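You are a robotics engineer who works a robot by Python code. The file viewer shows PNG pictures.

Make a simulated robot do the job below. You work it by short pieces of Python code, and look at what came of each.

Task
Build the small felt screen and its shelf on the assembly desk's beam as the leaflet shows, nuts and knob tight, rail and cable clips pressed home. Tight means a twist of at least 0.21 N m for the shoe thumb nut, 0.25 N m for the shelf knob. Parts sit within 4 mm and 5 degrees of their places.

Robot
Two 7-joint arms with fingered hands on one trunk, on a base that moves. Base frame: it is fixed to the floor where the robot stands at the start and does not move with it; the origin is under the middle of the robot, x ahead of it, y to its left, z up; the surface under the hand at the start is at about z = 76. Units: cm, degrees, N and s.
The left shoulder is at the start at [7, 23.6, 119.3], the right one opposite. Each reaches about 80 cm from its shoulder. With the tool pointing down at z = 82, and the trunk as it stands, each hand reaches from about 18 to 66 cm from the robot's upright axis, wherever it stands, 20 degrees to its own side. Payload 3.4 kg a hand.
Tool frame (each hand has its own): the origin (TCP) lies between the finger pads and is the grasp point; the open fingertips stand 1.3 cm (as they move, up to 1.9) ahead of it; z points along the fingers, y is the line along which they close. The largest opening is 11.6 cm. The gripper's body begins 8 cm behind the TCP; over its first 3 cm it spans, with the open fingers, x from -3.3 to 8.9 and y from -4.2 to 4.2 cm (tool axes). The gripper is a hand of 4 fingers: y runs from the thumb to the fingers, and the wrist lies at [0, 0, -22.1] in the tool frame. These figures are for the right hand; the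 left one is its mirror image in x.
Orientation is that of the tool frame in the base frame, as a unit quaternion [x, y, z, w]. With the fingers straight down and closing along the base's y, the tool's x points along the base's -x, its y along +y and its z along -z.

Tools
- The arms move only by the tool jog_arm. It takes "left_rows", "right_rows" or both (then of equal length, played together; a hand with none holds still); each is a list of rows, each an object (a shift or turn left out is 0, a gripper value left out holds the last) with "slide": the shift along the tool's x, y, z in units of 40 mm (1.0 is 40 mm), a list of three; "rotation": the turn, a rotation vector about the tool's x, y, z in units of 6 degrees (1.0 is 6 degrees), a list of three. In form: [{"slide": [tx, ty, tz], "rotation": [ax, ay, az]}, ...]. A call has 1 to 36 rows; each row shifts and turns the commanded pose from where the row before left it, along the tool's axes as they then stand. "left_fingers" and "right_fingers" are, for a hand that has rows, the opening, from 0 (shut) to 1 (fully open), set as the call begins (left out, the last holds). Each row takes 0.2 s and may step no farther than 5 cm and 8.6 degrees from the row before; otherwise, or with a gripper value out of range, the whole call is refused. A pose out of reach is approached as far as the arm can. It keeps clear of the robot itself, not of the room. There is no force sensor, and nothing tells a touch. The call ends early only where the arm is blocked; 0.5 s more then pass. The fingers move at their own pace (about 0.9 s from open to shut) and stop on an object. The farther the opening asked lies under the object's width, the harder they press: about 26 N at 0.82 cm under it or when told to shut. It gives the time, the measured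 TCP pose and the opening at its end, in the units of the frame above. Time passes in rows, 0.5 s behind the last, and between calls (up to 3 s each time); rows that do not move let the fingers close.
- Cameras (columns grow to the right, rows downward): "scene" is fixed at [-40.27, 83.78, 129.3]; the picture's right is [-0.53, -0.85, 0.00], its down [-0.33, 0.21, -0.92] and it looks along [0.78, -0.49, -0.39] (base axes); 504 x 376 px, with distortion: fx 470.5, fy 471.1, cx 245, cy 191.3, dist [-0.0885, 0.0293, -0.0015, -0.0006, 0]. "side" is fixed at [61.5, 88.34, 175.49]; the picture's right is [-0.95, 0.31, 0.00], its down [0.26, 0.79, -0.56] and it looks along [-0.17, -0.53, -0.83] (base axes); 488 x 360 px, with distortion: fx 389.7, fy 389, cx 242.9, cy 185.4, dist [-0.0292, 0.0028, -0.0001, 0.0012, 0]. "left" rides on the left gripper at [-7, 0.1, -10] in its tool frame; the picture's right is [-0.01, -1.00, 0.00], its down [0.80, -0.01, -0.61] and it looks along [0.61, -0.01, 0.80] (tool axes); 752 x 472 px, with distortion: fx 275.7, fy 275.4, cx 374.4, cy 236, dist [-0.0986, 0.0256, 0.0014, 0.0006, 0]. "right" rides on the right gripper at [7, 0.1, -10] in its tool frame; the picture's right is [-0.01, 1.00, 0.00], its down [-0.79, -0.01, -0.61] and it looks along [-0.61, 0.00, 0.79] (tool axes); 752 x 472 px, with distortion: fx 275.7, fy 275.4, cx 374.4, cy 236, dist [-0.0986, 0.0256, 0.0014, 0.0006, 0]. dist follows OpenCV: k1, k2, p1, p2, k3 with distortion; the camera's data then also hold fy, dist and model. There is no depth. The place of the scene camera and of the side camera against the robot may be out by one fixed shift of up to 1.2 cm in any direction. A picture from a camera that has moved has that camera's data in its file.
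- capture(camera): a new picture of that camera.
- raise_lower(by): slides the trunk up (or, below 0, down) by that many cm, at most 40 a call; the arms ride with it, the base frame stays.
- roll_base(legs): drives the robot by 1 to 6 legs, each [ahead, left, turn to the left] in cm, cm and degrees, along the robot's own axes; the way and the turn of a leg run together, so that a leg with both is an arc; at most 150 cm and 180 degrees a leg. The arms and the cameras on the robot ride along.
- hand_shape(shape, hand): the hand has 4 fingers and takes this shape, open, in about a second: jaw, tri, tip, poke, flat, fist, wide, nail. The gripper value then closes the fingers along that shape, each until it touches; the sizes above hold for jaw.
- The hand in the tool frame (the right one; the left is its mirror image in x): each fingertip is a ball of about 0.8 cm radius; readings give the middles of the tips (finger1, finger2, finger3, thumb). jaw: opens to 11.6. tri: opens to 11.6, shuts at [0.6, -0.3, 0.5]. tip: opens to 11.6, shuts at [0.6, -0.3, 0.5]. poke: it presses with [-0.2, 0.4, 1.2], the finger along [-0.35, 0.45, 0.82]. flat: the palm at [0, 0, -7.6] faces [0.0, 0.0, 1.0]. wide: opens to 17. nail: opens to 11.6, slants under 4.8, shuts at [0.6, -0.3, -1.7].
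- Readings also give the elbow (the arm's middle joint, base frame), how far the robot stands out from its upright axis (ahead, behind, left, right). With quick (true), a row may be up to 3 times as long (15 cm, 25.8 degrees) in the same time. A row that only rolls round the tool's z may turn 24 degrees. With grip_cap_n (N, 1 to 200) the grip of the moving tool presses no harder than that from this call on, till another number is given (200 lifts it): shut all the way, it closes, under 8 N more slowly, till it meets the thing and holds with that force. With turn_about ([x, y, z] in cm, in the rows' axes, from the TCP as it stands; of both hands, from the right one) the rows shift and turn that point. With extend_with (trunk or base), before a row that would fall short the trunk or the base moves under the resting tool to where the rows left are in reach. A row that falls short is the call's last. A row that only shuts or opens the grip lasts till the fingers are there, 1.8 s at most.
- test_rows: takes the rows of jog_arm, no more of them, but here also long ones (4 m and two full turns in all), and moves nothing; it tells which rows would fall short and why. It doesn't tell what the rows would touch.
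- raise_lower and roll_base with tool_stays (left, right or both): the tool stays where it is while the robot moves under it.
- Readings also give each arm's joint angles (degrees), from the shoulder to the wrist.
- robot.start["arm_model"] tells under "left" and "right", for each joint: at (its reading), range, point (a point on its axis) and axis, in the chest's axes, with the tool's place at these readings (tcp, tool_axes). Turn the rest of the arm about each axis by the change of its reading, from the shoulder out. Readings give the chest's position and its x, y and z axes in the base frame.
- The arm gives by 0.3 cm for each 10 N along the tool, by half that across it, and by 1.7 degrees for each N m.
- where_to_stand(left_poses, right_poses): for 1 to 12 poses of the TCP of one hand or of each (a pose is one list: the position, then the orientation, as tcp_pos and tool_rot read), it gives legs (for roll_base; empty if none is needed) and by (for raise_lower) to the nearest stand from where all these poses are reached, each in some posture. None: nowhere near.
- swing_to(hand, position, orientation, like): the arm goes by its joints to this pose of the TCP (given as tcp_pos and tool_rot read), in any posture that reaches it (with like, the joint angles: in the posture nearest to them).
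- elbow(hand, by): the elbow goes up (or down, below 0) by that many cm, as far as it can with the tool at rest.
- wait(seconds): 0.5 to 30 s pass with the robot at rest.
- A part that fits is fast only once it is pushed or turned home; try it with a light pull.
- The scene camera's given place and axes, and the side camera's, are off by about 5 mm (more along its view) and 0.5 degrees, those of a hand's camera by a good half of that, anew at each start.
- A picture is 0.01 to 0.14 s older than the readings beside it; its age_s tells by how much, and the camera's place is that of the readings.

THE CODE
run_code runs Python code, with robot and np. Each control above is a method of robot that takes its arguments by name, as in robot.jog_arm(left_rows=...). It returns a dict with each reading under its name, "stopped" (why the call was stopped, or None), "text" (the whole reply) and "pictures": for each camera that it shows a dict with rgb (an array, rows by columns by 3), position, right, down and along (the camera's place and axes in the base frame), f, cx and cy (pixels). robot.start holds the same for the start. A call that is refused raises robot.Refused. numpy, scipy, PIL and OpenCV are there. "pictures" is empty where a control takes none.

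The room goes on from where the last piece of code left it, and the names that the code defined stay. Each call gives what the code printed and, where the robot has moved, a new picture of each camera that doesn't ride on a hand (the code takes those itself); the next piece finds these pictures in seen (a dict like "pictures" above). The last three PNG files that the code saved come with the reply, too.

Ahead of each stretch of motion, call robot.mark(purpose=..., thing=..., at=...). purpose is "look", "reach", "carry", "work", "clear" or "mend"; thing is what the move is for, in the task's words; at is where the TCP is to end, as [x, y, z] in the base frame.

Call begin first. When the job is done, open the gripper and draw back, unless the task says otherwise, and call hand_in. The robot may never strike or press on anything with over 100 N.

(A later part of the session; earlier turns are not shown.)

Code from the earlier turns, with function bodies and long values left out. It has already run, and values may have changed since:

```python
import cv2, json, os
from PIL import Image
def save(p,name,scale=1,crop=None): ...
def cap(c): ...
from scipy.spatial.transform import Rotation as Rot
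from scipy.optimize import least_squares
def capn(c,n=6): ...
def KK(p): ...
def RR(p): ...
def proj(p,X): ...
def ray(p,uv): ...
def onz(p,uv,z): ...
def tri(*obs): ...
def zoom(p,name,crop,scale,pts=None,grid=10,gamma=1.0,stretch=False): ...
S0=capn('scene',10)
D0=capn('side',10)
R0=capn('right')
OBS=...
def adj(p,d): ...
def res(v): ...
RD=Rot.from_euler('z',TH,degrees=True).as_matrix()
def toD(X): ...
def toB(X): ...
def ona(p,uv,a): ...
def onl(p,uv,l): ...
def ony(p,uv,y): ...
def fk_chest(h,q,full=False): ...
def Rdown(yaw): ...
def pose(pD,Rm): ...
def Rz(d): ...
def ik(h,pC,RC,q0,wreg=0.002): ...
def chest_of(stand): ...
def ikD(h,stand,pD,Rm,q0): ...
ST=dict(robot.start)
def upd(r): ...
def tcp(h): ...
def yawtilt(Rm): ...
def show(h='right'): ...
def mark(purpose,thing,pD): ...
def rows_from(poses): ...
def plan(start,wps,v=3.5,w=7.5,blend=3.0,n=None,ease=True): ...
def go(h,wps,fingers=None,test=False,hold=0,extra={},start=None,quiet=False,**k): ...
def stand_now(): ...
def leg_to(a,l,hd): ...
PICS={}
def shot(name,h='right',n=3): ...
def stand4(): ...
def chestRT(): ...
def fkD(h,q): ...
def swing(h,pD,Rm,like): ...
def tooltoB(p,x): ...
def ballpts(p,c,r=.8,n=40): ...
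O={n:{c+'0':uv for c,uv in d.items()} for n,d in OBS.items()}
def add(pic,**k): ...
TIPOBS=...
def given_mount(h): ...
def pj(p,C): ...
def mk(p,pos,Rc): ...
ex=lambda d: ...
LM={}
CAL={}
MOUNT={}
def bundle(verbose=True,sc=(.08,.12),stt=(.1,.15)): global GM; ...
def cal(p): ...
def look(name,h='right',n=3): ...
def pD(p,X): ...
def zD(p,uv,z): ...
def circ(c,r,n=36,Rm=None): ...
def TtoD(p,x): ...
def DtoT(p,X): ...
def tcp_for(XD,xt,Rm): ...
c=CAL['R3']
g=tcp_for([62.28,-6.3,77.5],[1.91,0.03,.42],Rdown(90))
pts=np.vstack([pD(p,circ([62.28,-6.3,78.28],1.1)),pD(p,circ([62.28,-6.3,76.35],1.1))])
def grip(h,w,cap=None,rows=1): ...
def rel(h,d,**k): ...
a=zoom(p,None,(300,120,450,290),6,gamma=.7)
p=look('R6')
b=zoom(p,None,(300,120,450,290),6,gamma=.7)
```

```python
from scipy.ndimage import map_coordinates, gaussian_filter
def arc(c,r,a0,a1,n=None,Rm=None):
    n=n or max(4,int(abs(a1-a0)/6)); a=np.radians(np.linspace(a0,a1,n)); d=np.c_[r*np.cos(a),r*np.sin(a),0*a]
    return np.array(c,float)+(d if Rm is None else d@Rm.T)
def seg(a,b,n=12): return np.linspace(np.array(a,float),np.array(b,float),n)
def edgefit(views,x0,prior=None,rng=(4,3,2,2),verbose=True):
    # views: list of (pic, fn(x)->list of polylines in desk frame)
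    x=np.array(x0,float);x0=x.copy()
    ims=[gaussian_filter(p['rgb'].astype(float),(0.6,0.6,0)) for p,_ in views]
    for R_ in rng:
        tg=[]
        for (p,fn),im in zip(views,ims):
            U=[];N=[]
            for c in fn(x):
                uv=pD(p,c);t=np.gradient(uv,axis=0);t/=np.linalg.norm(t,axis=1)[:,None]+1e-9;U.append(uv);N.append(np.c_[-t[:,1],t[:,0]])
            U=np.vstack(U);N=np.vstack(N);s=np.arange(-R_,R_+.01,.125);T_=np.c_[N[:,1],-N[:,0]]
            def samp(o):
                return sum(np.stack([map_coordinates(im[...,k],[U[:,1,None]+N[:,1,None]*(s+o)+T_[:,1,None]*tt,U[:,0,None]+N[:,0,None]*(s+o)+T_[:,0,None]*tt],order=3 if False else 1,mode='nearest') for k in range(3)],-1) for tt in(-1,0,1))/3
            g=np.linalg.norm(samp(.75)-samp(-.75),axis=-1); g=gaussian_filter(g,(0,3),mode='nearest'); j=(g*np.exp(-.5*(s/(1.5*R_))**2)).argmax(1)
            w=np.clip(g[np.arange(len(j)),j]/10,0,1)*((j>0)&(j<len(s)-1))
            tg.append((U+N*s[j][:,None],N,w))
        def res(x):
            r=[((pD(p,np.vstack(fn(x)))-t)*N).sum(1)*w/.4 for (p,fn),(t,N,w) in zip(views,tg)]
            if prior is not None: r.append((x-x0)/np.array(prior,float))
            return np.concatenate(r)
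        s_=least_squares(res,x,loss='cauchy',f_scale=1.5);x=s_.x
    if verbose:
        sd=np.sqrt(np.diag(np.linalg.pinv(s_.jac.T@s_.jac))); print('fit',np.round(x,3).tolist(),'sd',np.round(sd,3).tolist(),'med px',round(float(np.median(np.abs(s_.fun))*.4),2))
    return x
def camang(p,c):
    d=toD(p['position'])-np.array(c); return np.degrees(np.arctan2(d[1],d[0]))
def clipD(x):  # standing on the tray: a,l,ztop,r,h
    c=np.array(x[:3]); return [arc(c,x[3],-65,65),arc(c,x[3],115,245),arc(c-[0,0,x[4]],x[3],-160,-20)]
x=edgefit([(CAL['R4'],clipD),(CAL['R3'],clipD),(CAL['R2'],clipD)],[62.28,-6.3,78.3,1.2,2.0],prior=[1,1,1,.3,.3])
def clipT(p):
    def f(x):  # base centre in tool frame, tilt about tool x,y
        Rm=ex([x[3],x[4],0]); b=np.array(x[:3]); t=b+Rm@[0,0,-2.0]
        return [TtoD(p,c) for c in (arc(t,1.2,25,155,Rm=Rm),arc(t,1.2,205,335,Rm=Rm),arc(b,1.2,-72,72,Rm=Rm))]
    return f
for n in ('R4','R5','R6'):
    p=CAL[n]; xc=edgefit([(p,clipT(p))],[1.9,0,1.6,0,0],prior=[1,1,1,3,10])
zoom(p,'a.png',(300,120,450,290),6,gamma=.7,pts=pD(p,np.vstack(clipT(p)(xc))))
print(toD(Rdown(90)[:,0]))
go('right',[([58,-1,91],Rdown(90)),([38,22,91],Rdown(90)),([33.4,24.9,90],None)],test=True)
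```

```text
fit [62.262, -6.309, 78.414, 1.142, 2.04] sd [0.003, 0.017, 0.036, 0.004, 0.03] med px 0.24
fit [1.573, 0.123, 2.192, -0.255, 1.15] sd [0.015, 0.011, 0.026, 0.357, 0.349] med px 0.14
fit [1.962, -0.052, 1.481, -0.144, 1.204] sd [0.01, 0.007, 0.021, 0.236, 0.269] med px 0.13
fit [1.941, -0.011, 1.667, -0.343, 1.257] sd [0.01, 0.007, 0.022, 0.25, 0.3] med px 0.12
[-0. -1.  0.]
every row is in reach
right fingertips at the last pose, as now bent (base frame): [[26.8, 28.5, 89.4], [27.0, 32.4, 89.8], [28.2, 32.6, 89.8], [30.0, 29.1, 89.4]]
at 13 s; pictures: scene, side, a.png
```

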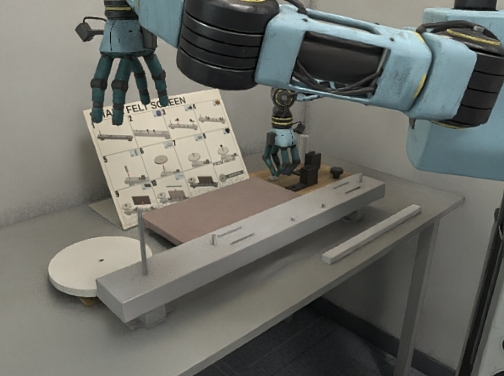

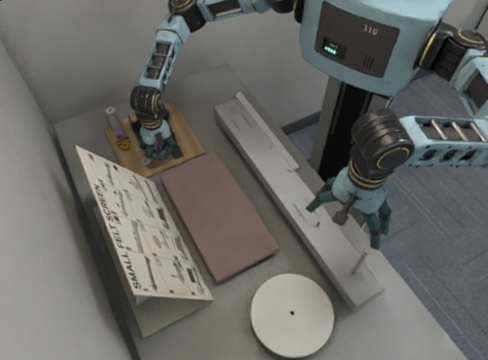

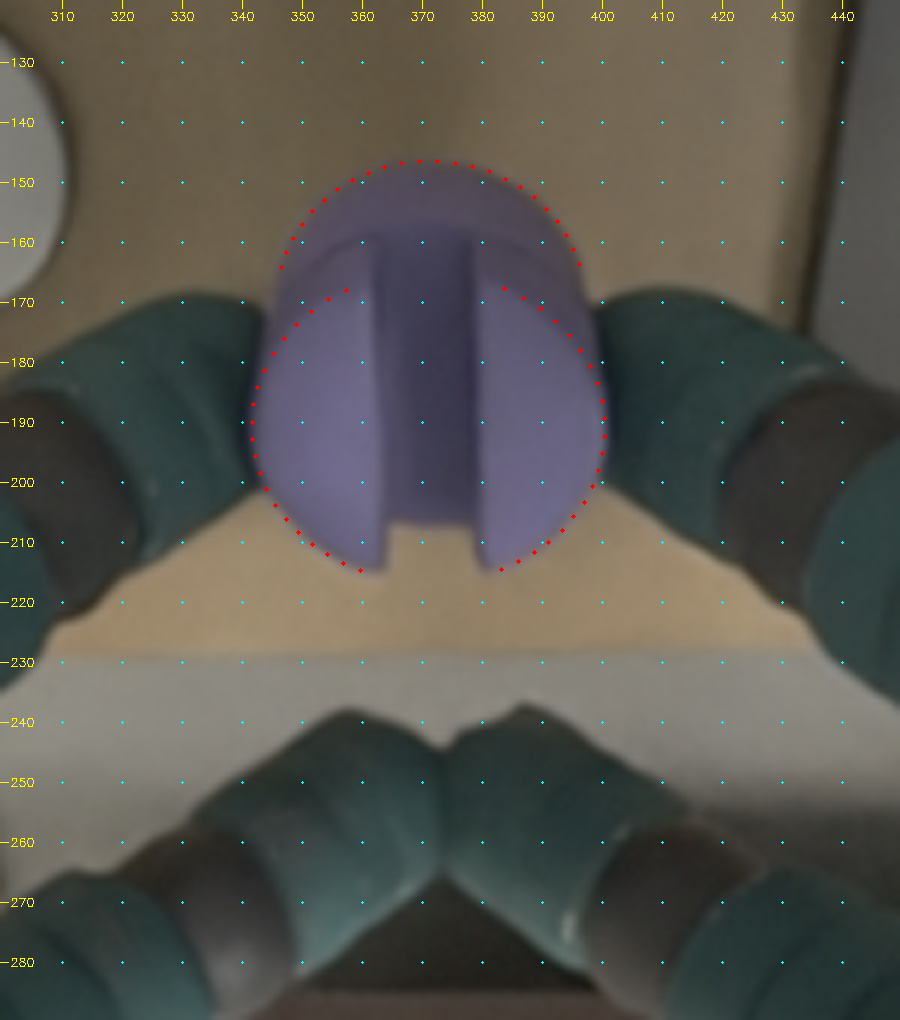

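```python
RC=1.15
def clipT(p):
    def f(x):
        Rm=ex([x[3],x[4],0]); b=np.array(x[:3]); t=b+Rm@[0,0,-2.0]
        return [TtoD(p,c) for c in (arc(t,RC,25,155,Rm=Rm),arc(t,RC,205,335,Rm=Rm),arc(b,RC,-72,72,Rm=Rm))]
    return f
for n in ('R4','R5','R6'):
    p=CAL[n]; xc=edgefit([(p,clipT(p))],[2.1,0,1.4,0,0],prior=[1,1,1,3,10])
g=tcp_for([33.36,22.98,90.3],xc[:3],Rdown(90)); print(g)
mark('carry','cable clip',g-[0,0,5.8])
go('right',[([60,-2,89],Rdown(90)),(g+[3,-2.5,1],None),(g,None)],blend=6)
p=look('R7'); xc=edgefit([(p,clipT(p))],xc,prior=[1,1,1,3,10])
save(p,'a.png',2)
zoom(p,'b.png',(320,105,430,225),10,gamma=.9,pts=np.vstack([pD(p,np.vstack(clipT(p)(xc))),pD(p,circ(LM['peg2top'],.4,12))]))
```

```text
fit [1.772, 0.124, 1.779, -0.258, 0.396] sd [0.015, 0.011, 0.025, 0.352, 0.344] med px 0.13
fit [2.145, -0.047, 1.094, -0.047, 0.408] sd [0.01, 0.007, 0.021, 0.237, 0.262] med px 0.13
fit [2.125, -0.008, 1.277, -0.242, 0.444] sd [0.01, 0.007, 0.022, 0.257, 0.298] med px 0.12
[33.35 25.1  91.58]
right t 17.1 pD [33.37 24.71 91.55] rpy [ 0.   0.  89.9] w 1.75 q [65.2, 19.4, -79.7, 115.0, -110.9, 100.9, 117.1] elbow [ 44.47  -3.06 108.95] chest z 119.71
fit [2.176, -0.027, 1.254, -0.32, -1.636] sd [0.01, 0.007, 0.024, 0.259, 0.352] med px 0.13
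at 17 s; pictures: scene, side, a.png, b.png
```

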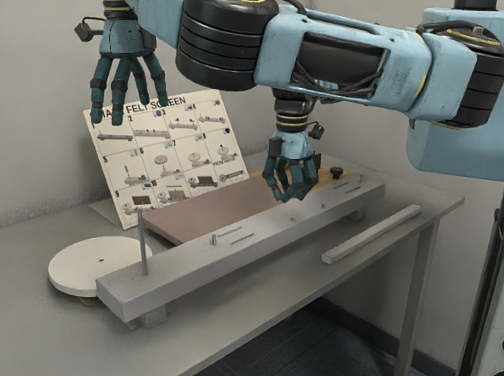

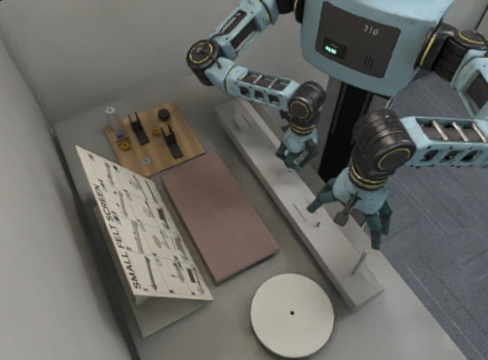

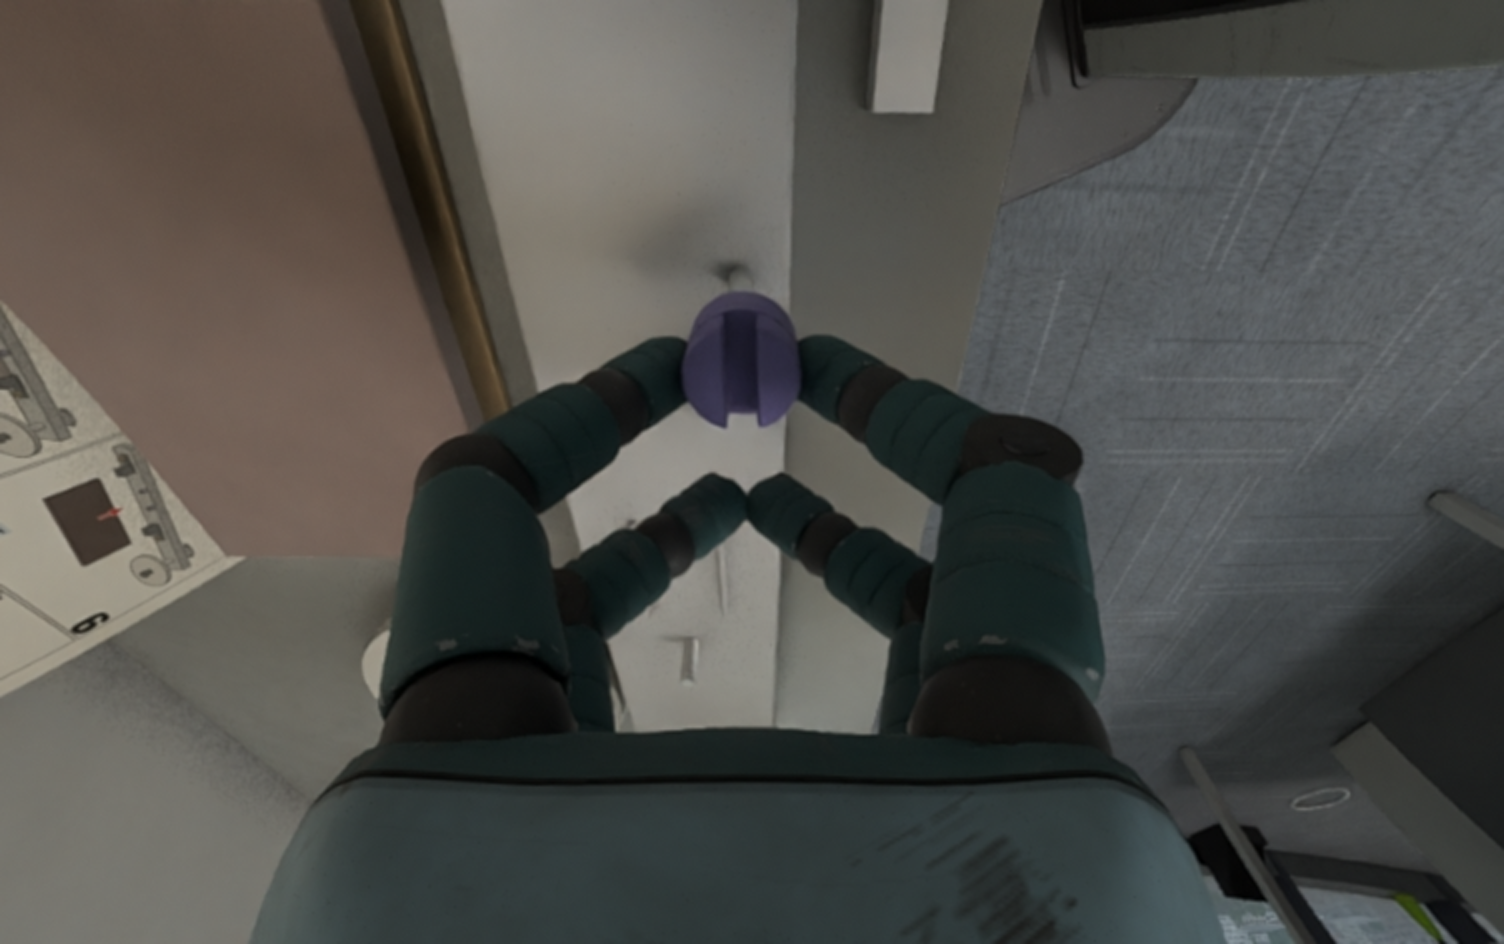

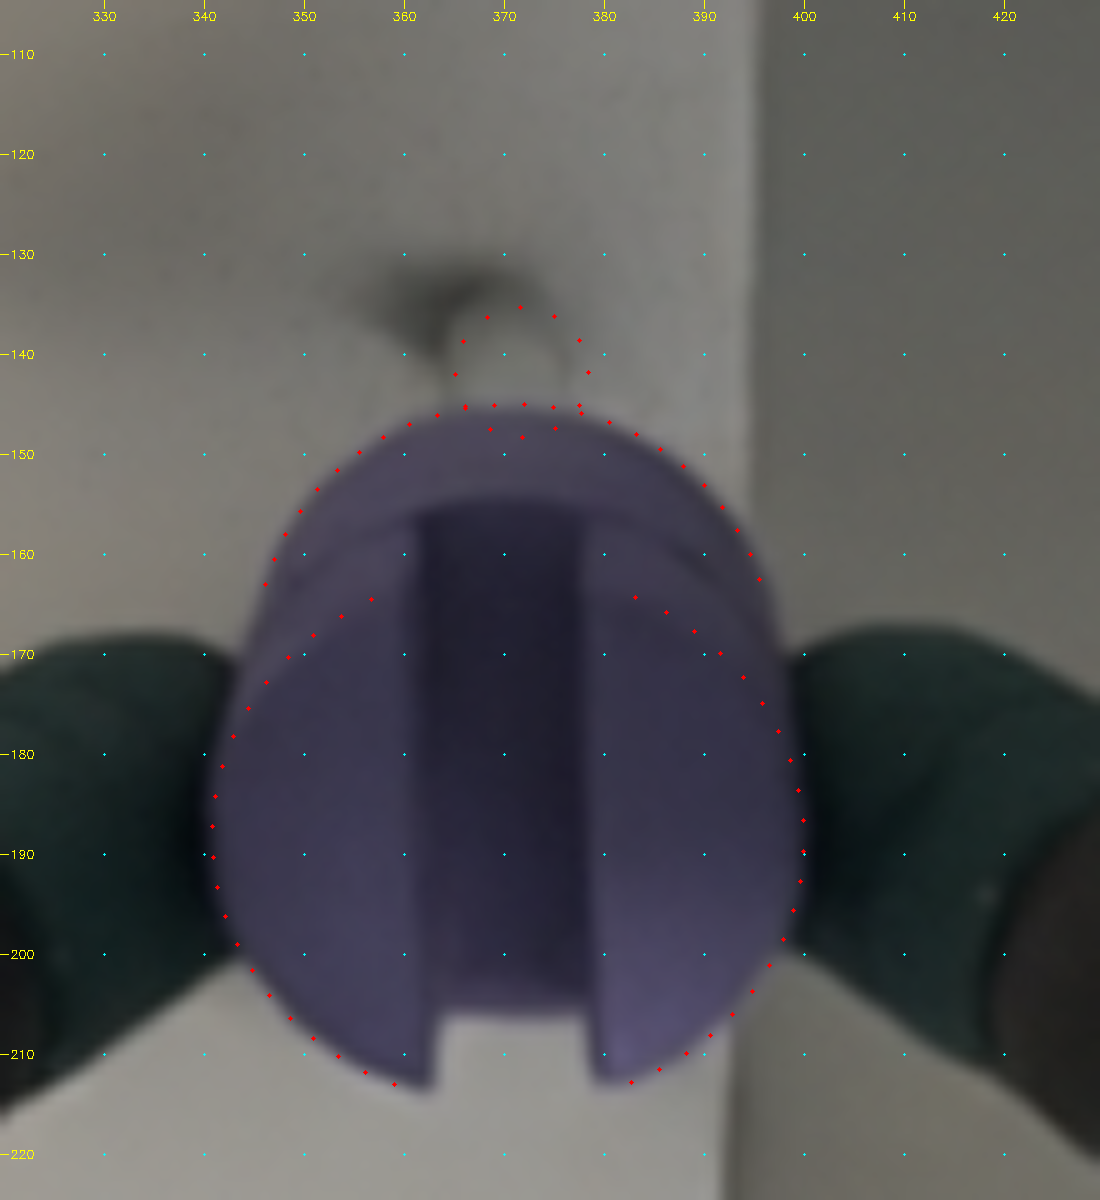

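```python
def capn(c,n=6):
    ps=[cap(c) for i in range(n)]
    p=dict(ps[-1]); p['rgb']=np.mean([q['rgb'].astype(np.float32) for q in ps],0); return p
def save(p,name,scale=1,crop=None,gamma=.85):
    im=np.array(p['rgb'] if isinstance(p,dict) else p,np.float32)
    if crop is not None:
        x0,y0,x1,y1=crop; im=im[y0:y1,x0:x1]
    im=255*(im/255)**gamma
    if scale!=1: im=cv2.resize(im,None,fx=scale,fy=scale,interpolation=cv2.INTER_CUBIC)
    Image.fromarray(np.clip(im,0,255).astype(np.uint8)).save(name)
def hs(name,*ims):
    H=max(i.shape[0] for i in ims); Image.fromarray(np.hstack([np.pad(i,((0,H-i.shape[0]),(0,6),(0,0))) for i in ims])).save(name)
p=look('R7',n=12); print(p['tool'][0],toD(PICS['R7']['position']))
hs('a.png',zoom(p,None,(350,120,392,146),20,grid=5,stretch=True),zoom(p,None,(325,305,365,350),14,grid=5,stretch=True,pts=pD(p,[LM['studLtop'],LM['studLbase']])))
print(pD(p,[LM['studLtop'],LM['studLbase'],LM['peg2top'],LM['railLf'],LM['railLn']]))
zoom(p,'b.png',(420,20,490,70),10,stretch=True)
```

```text
[33.32 24.82 91.51] [ 33.12  17.92 101.57]
[[343.91 340.14]
 [343.71 319.72]
 [371.69 141.85]
 [436.29  55.65]
 [463.33  59.06]]
at 17 s; pictures: a.png, b.png
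```

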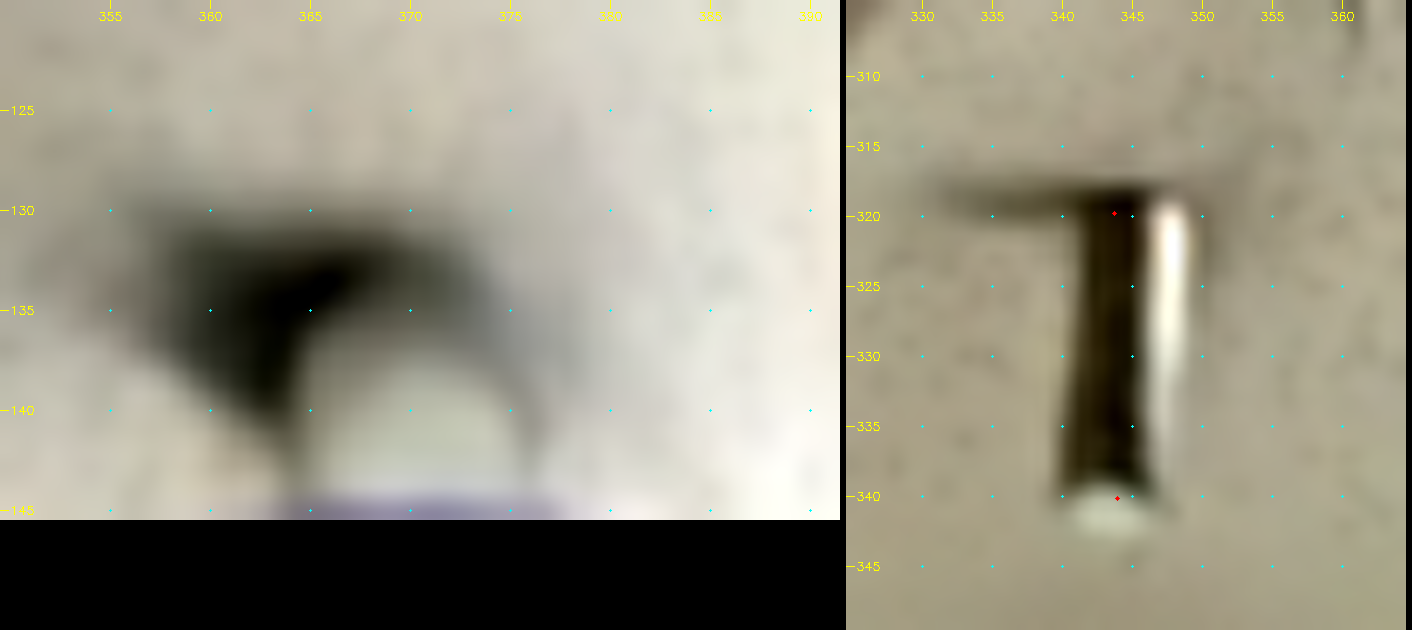

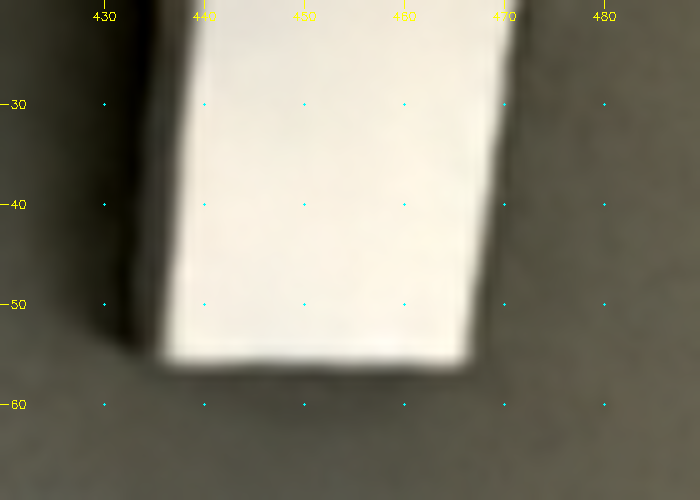

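```python
add('R7',peg2top=(370.2,142.7),studLtop=(343.4,341.2),studLbase=(345.2,319.8),railLf=(435.8,56),railLn=(466.5,56))
del O['railLf']['D0'],O['railLf']['S0'],O['studRbase']['R0']
bundle(); p=CAL['R7']; print(); print(LM['peg2top'],LM['peg1top'],LM['studLtop'],LM['studLbase'])
xc=edgefit([(p,clipT(p))],xc,prior=[1,1,1,3,10])
b=TtoD(p,xc[:3])[0]; pg=zD(p,(370.2,142.7),LM['peg2top'][2]); print('clip base',b,'peg',pg,pg-b)
print([zD(p,(370,131.5),z) for z in (84.4,84.5,84.6)])
```

```text
mount corr [ 0.06 -0.23  0.38 -0.03 -0.27  0.12] [ 0.3  -0.03 -0.25 -0.32  0.07  0.09] cost 78.56952462969994
D0 rms 0.38 vs tcp [-0.73 -0.57 -0.96] [-0.02 -0.02  0.34] {}
L0 rms 0.31 vs tcp [-0.02 -0.05  0.02] [0.03 0.05 0.  ] vs cam [-0.02  0.03 -0.06] [-0.02  0.01  0.  ] {}
L1 rms 0.35 vs tcp [-0.01  0.04 -0.04] [ 0.02 -0.07 -0.01] vs cam [ 0.04 -0.02  0.05] [ 0.03 -0.01 -0.01] {}
R0 rms 0.26 vs tcp [-0.04 -0.02  0.05] [ 0.23 -0.02  0.07] vs cam [0.05 0.05 0.11] [ 0.06 -0.03  0.03] {}
R1 rms 0.36 vs tcp [-0.06  0.03 -0.01] [0.01 0.03 0.01] vs cam [ 0.02 -0.03  0.05] [-0.06 -0.05  0.01] {}
R2 rms 0.19 vs tcp [-0.01  0.07 -0.04] [-0.01 -0.06 -0.08] vs cam [ 0.04 -0.03 -0.01] [0.01 0.02 0.  ] {}
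R3 rms 0.14 vs tcp [-0.04 -0.05  0.05] [-0.02 -0.07 -0.02] vs cam [-0.01 -0.03 -0.12] [-0.05  0.02  0.01] {}
R4 rms 0.05 vs tcp [ 0.06 -0.06 -0.03] [ 0.07 -0.01  0.05] vs cam [-0.02  0.09  0.04] [-0.01  0.02 -0.03] {}
R7 rms 0.31 vs tcp [-0.07  0.1  -0.07] [ 0.01 -0.04 -0.  ] vs cam [ 0.03 -0.08 -0.01] [-0.01 -0.02 -0.07] {}
S0 rms 0.43 vs tcp [-0.27 -0.32 -0.87] [-0.09  0.6   0.35] {'posttop': [-0.2, 1.4]}
tip [ 0.68 -1.24] tip [-2.26 -1.83] tip [2.47 1.75] tip [-1.24  1.93] 
[33.39 22.97 85.37] [33.42 12.88 85.42] [36.37 41.51 87.04] [36.47 41.45 84.63]
fit [2.169, -0.037, 1.268, -0.303, -1.605] sd [0.01, 0.007, 0.025, 0.265, 0.357] med px 0.12
clip base [33.34 22.64 90.22] peg [33.41 22.98 85.37] [ 0.07  0.35 -4.85]
[array([33.43, 22.59, 84.4 ]), array([33.42, 22.56, 84.5 ]), array([33.42, 22.53, 84.6 ])]
at 17 s; pictures: none, as the robot has not moved
```

```python
t0,Rm=tcp('right')
go('right',[(t0+[.07,.35,-2.5],None),(t0+[.07,.35,-4.65],None)],v=1.5,blend=1,hold=1)
p=look('R8',n=6); xc=edgefit([(p,clipT(p))],xc,prior=[1,1,1,3,10]); print(p['tool'][0],TtoD(p,xc[:3])[0])
pts=pD(p,[LM['studLtop'],LM['studLbase'],LM['railLf'],LM['railLn']]);print(pts)
zoom(p,'a.png',(290,20,530,400),3.5,grid=20,pts=pts)
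```

```text
right t 18.8 pD [33.29 25.26 86.8 ] rpy [ 0.   0.  89.9] w 1.75 q [61.8, 19.2, -84.2, 111.1, -116.4, 95.6, 114.8] elbow [ 43.54  -3.56 107.53] chest z 119.72
fit [2.186, -0.047, 1.212, 0.218, -1.16] sd [0.01, 0.007, 0.026, 0.273, 0.438] med px 0.12
[33.37 25.23 86.78] [33.42 23.04 85.58]
[[339.77 388.55]
 [340.82 361.09]
 [451.51  53.3 ]
 [489.35  53.67]]
at 19 s; pictures: scene, side, a.png
```

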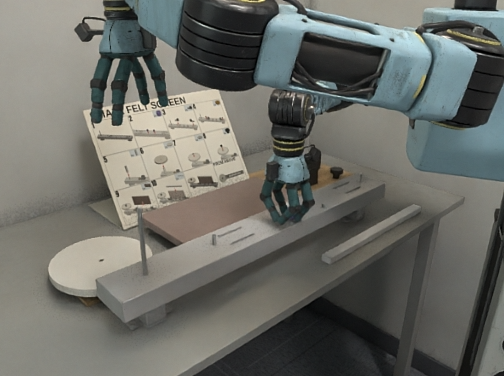

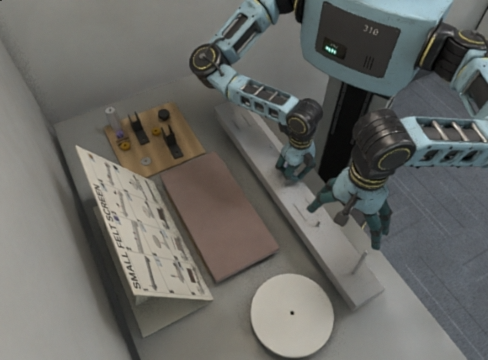

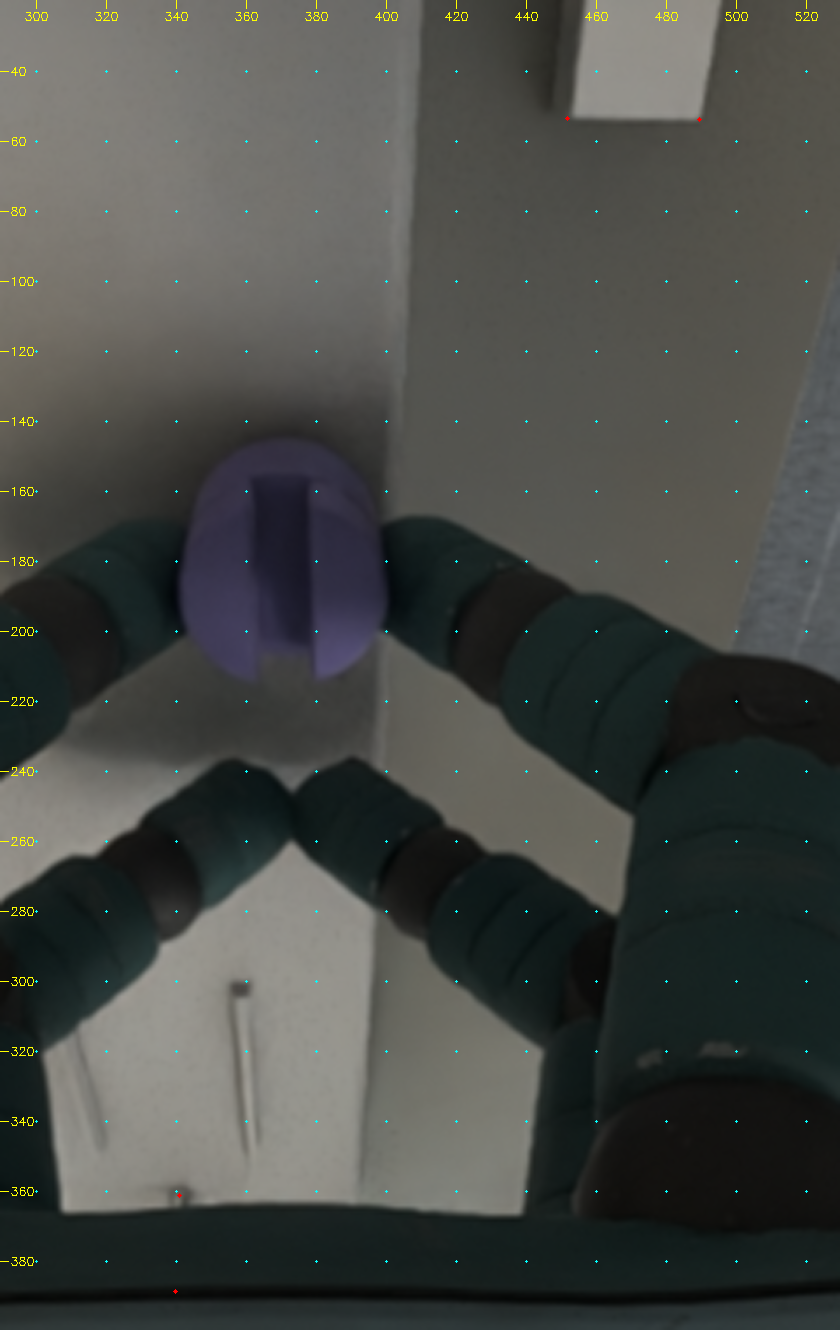

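```python
mark('work','cable clip',tcp('right')[0]-[0,0,1.2])
rel('right',[0,-.04,-1.15],n=4,hold=1)
p=look('R9',n=6); xc2=edgefit([(p,clipT(p))],xc,prior=[1,1,1,3,10]); print(p['tool'][0],TtoD(p,xc2[:3])[0],ST['right_fingertips'])
zoom(p,'a.png',(300,120,450,290),6,gamma=.7,pts=pD(p,np.vstack(clipT(p)(xc2))))
```

```text
right t 20.4 pD [33.44 25.32 86.16] rpy [-0.38  0.28 89.99] w 1.93 q [61.4, 19.0, -85.0, 110.1, -117.3, 95.1, 114.5] elbow [ 43.32  -3.3  107.05] chest z 119.8
fit [2.322, 0.036, 0.924, 1.45, -3.282] sd [0.01, 0.009, 0.026, 0.319, 0.432] med px 0.15
[33.46 25.3  86.09] [33.43 22.97 85.18] [[1.84, 1.55, 0.39], [-1.87, 0.51, 0.0], [-1.88, -0.48, 0.05], [1.84, -1.52, 0.23]]
at 20 s; pictures: scene, side, a.png
```

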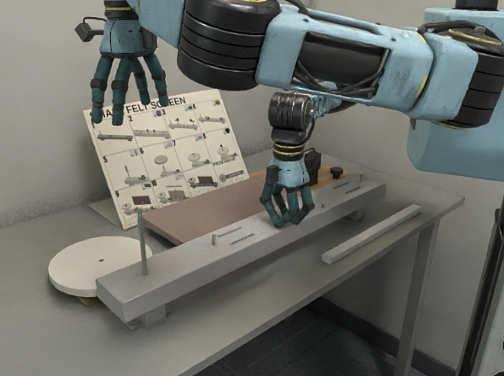

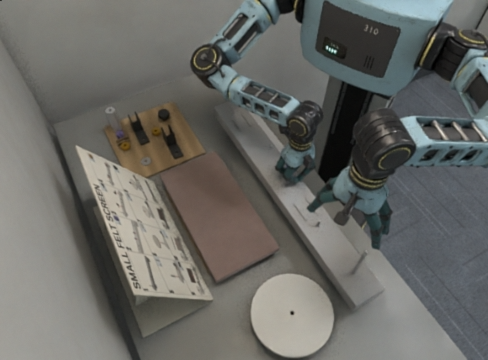

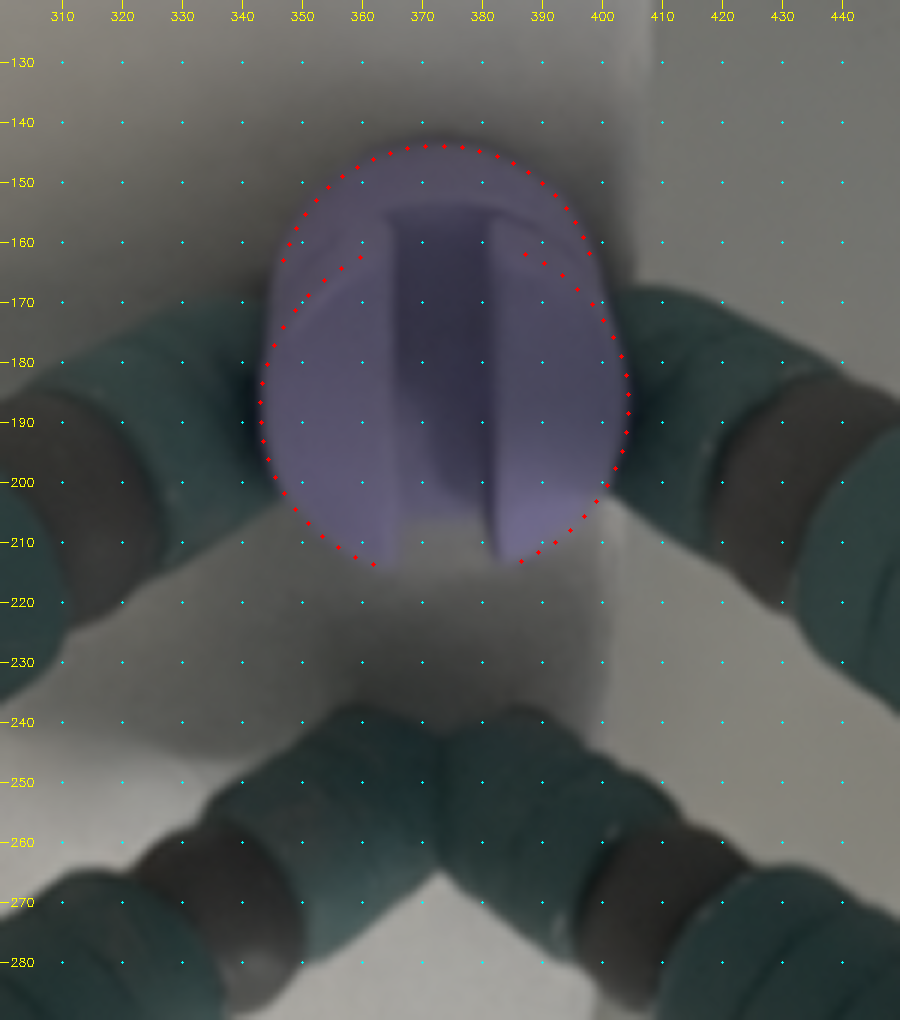

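```python
rel('right',[0,0,-.5],n=3,hold=1)
p=look('R10',n=6); xc3=edgefit([(p,clipT(p))],xc2,prior=[1,1,1,3,10]); print(p['tool'][0],TtoD(p,xc3[:3])[0],ST['right_fingertips'])
zoom(p,'a.png',(300,120,450,290),6,gamma=.7,pts=pD(p,np.vstack(clipT(p)(xc3))))
```

```text
right t 21.6 pD [33.41 25.33 86.11] rpy [-0.53  0.46 89.9 ] w 1.92 q [61.4, 18.7, -85.1, 109.8, -117.4, 95.2, 114.5] elbow [ 43.53  -3.3  107.28] chest z 119.81
fit [2.338, 0.022, 0.83, 1.402, -7.21] sd [0.012, 0.01, 0.032, 0.37, 0.499] med px 0.19
[33.4  25.32 86.08] [33.38 22.97 85.27] [[1.87, 1.47, 0.28], [-1.87, 0.51, 0.0], [-1.91, -0.45, 0.01], [1.84, -1.52, 0.23]]
at 22 s; pictures: scene, side, a.png
```

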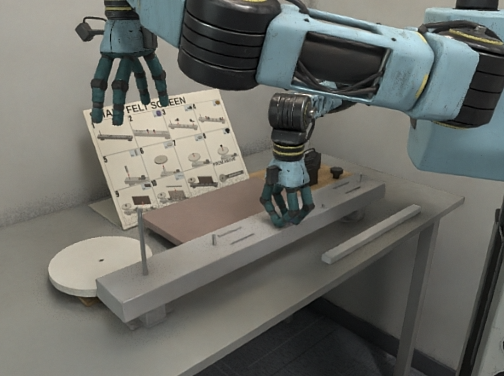

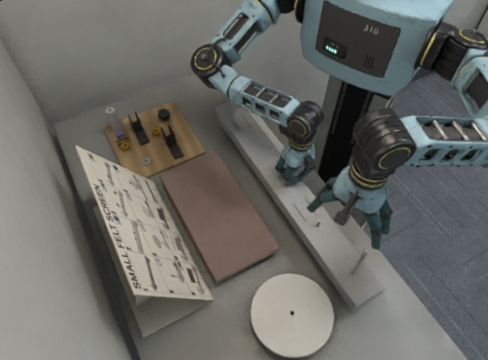

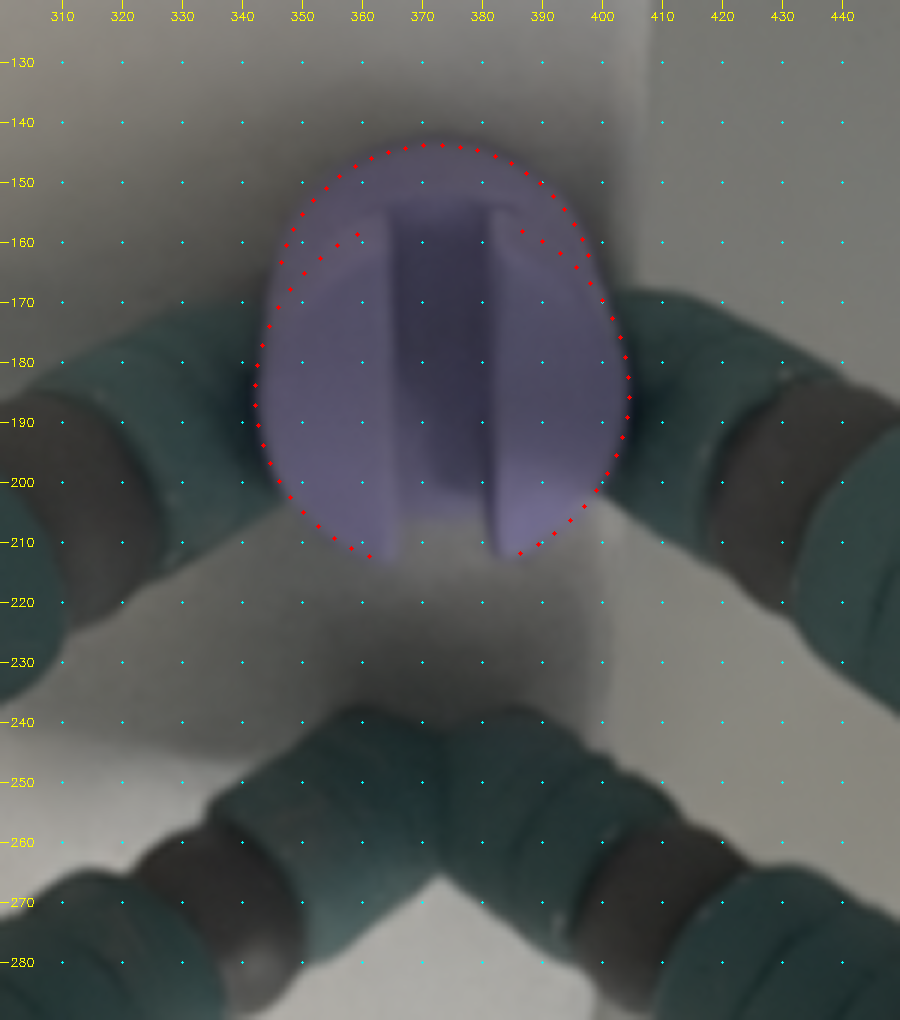

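```python
r=robot.test_rows(right_rows=[{}]); print(r)
t,Rm=tcp('right'); print(toB(t)+np.array(ST['right_fingertips'])@Rm.T)
S1=capn('scene',10)
zoom(S1,'a.png',(270,190,330,240),16,gamma=.9,pts=pD(CAL['S0'],np.vstack([circ([33.4,22.97,84.45],1.15,12)])))
```

```text
{'stopped': None, 'text': 'every row is in reach\nright fingertips at the last pose, as now bent (base frame): [[26.8, 29.0, 84.8], [27.1, 32.9, 85.1], [28.1, 33.1, 85.1], [29.8, 29.5, 84.9]]', 'every row is in reach': '', 'right fingertips at the last pose, as now bent (base frame)': [[26.8, 29.0, 84.8], [27.1, 32.9, 85.1], [28.1, 33.1, 85.1], [29.8, 29.5, 84.9]], 'pictures': {}}
[[26.89 29.11 85.83]
 [27.13 32.97 86.09]
 [28.06 33.19 86.09]
 [29.82 29.71 85.91]]
at 22 s; pictures: scene, side, a.png
```

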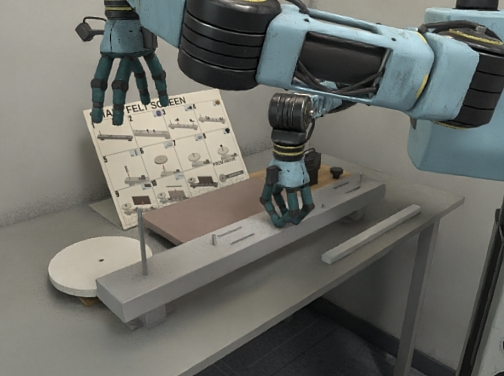

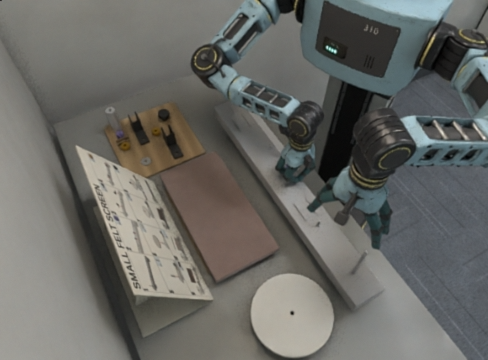

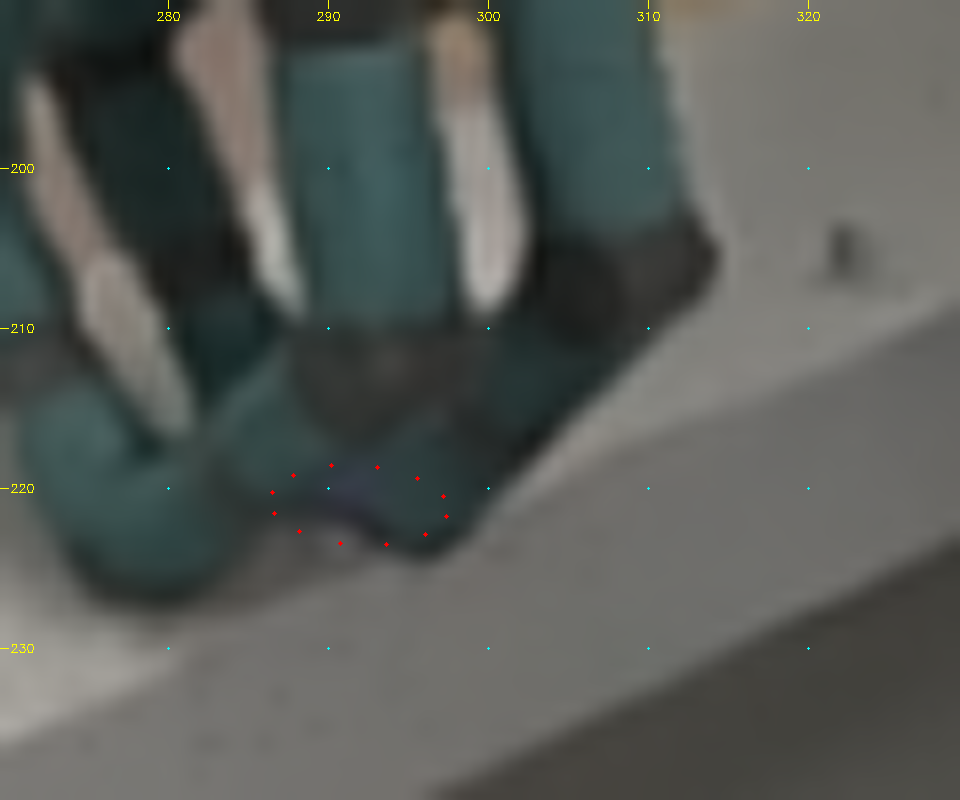

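```python
def cmdpos(h='right'):
    t,Rm=tcp(h); r=robot.test_rows(**{h+'_rows':[{}]}); k=[k for k in r if 'fingertips' in k][0]
    return toD(np.mean(np.array(r[k])-np.array(ST[h+'_fingertips'])@Rm.T,0))
def clipT(p):
    def f(x):
        Rm=ex([x[3],x[4],0]); b=np.array(x[:3]); t=b+Rm@[0,0,-2.0]; m=b+Rm@[0,0,-1.2]
        return [TtoD(p,c) for c in (arc(t,RC,80,155,Rm=Rm),arc(t,RC,205,280,Rm=Rm),arc(b,RC,-72,72,Rm=Rm),arc(m,RC,-12,12,Rm=Rm),arc(m,RC,168,192,Rm=Rm))]
    return f
for n in ('R4','R6','R7','R8','R9','R10'):
    p=CAL[n]; x=edgefit([(p,clipT(p))],xc if n!='R4' else [1.77,.12,1.78,0,0],prior=[1,1,1,3,10]); print(n,TtoD(p,x[:3])[0])
rel('right',[0,0,-.5],n=3,hold=2); print('cmd',cmdpos())
p=look('R11',n=6); xc3=edgefit([(p,clipT(p))],x,prior=[1,1,1,3,10]); print(p['tool'][0],TtoD(p,xc3[:3])[0],ST['right_fingertips'])
zoom(p,'a.png',(300,120,450,290),6,gamma=.7,pts=pD(p,np.vstack(clipT(p)(xc3))))
```

```text
fit [1.79, 0.097, 1.629, 0.629, -3.213] sd [0.016, 0.011, 0.042, 0.443, 0.736] med px 0.13
R4 [62.27 -6.27 76.5 ]
fit [2.129, -0.012, 1.24, 0.085, -0.169] sd [0.01, 0.007, 0.032, 0.291, 0.67] med px 0.12
R6 [62.44 -6.44 79.7 ]
fit [2.169, -0.036, 1.244, -0.388, -2.102] sd [0.01, 0.007, 0.027, 0.287, 0.452] med px 0.13
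R7 [33.34 22.63 90.24]
fit [2.178, -0.05, 1.244, 0.359, -0.679] sd [0.01, 0.007, 0.026, 0.292, 0.441] med px 0.13
R8 [33.42 23.05 85.54]
fit [2.301, 0.036, 1.026, 1.359, -1.249] sd [0.01, 0.01, 0.025, 0.358, 0.439] med px 0.13
R9 [33.43 22.99 85.08]
fit [2.29, 0.018, 1.038, 1.657, -3.159] sd [0.011, 0.013, 0.033, 0.45, 0.604] med px 0.2
R10 [33.38 23.02 85.06]
right t 22.7 pD [33.44 25.21 85.95] rpy [-0.6   0.55 89.9 ] w 2.02 q [61.3, 18.6, -85.1, 109.5, -117.3, 95.2, 114.2] elbow [ 43.27  -3.25 107.17] chest z 119.84
cmd [33.37 25.24 84.61]
fit [2.309, 0.018, 0.979, 2.025, -3.674] sd [0.011, 0.011, 0.028, 0.381, 0.475] med px 0.17
[33.39 25.27 85.95] [33.38 22.95 85.  ] [[1.87, 1.47, 0.28], [-1.87, 0.51, 0.0], [-1.91, -0.45, 0.01], [1.9, -1.42, 0.24]]
at 23 s; pictures: scene, side, a.png
```

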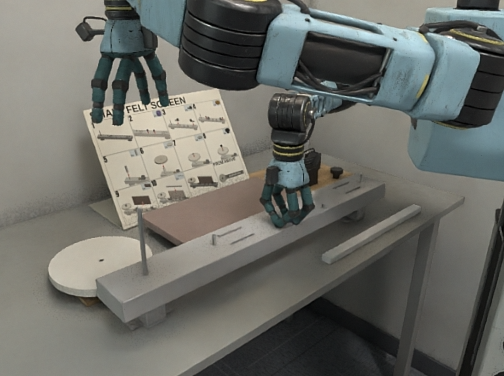

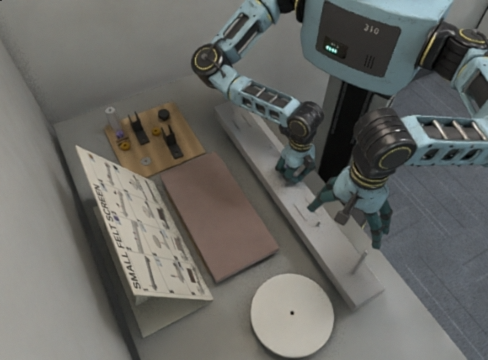

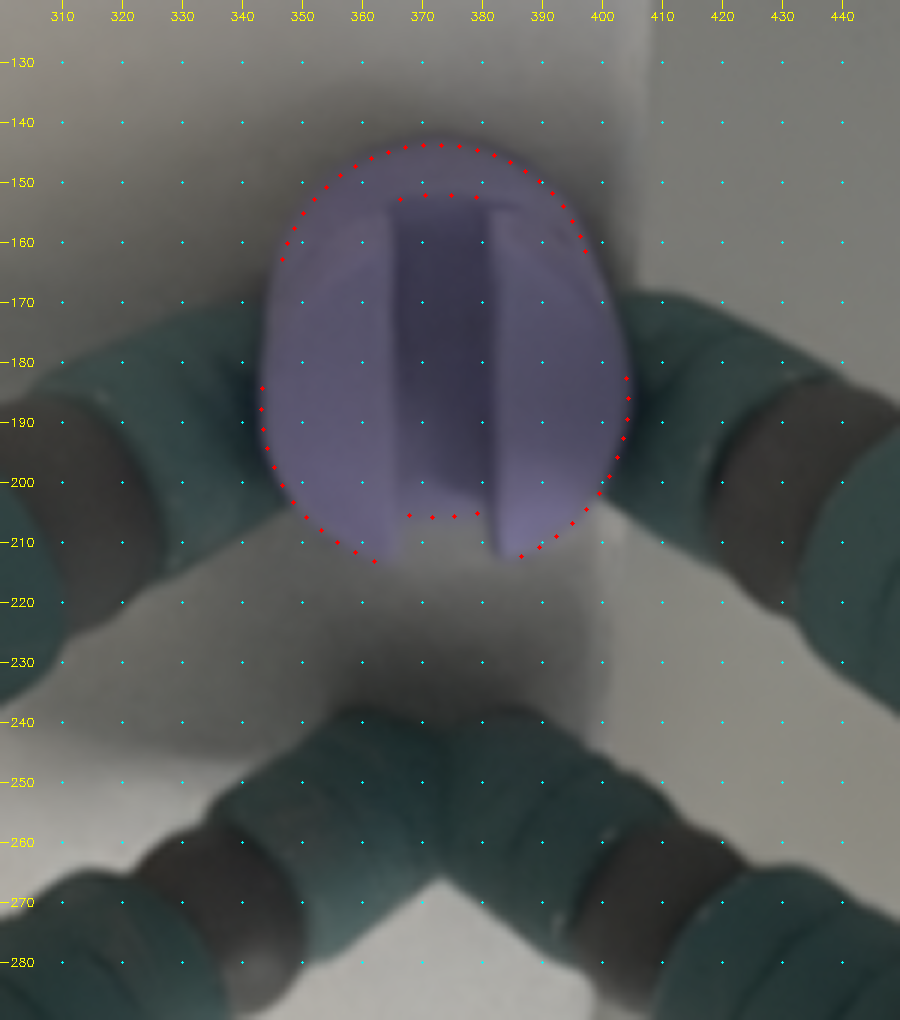

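```python
def fixed(c,n=10):
    p=capn(c,n); q=dict(CAL['S0' if c=='scene' else 'D0']); q['rgb']=p['rgb']; return q
Sx=fixed('scene'); p=CAL['R11']
tips=TtoD(p,np.array(ST['right_fingertips'])); print(tips)
pts=np.vstack([ballpts(Sx,toB(c),n=20) for c in tips[[0,1]]]+[pD(Sx,circ([33.4,22.97,85.0],1.15,16)),pD(Sx,[LM['peg1top']])])
zoom(Sx,'a.png',(265,190,330,235),20,gamma=.8,pts=pts,grid=5)
for n in ('R8','R9','R10','R11'):
    print(n,np.degrees(Rot.from_matrix(RD.T@CAL[n]['tool'][1]@Rdown(90).T@RD).as_rotvec()))
hs('b.png',*[zoom(CAL[n],None,(280,130,460,290),4,gamma=.7,grid=20) for n in ('R8','R11')])
```

```text
[[31.93 23.4  85.68]
 [32.89 27.14 85.93]
 [33.85 27.18 85.93]
 [34.81 23.36 85.75]]
R8 [-0.09 -0.04 -0.11]
R9 [-0.32 -0.38 -0.06]
R10 [-0.51 -0.52 -0.09]
R11 [-0.59 -0.54 -0.04]
at 23 s; pictures: a.png, b.png
```

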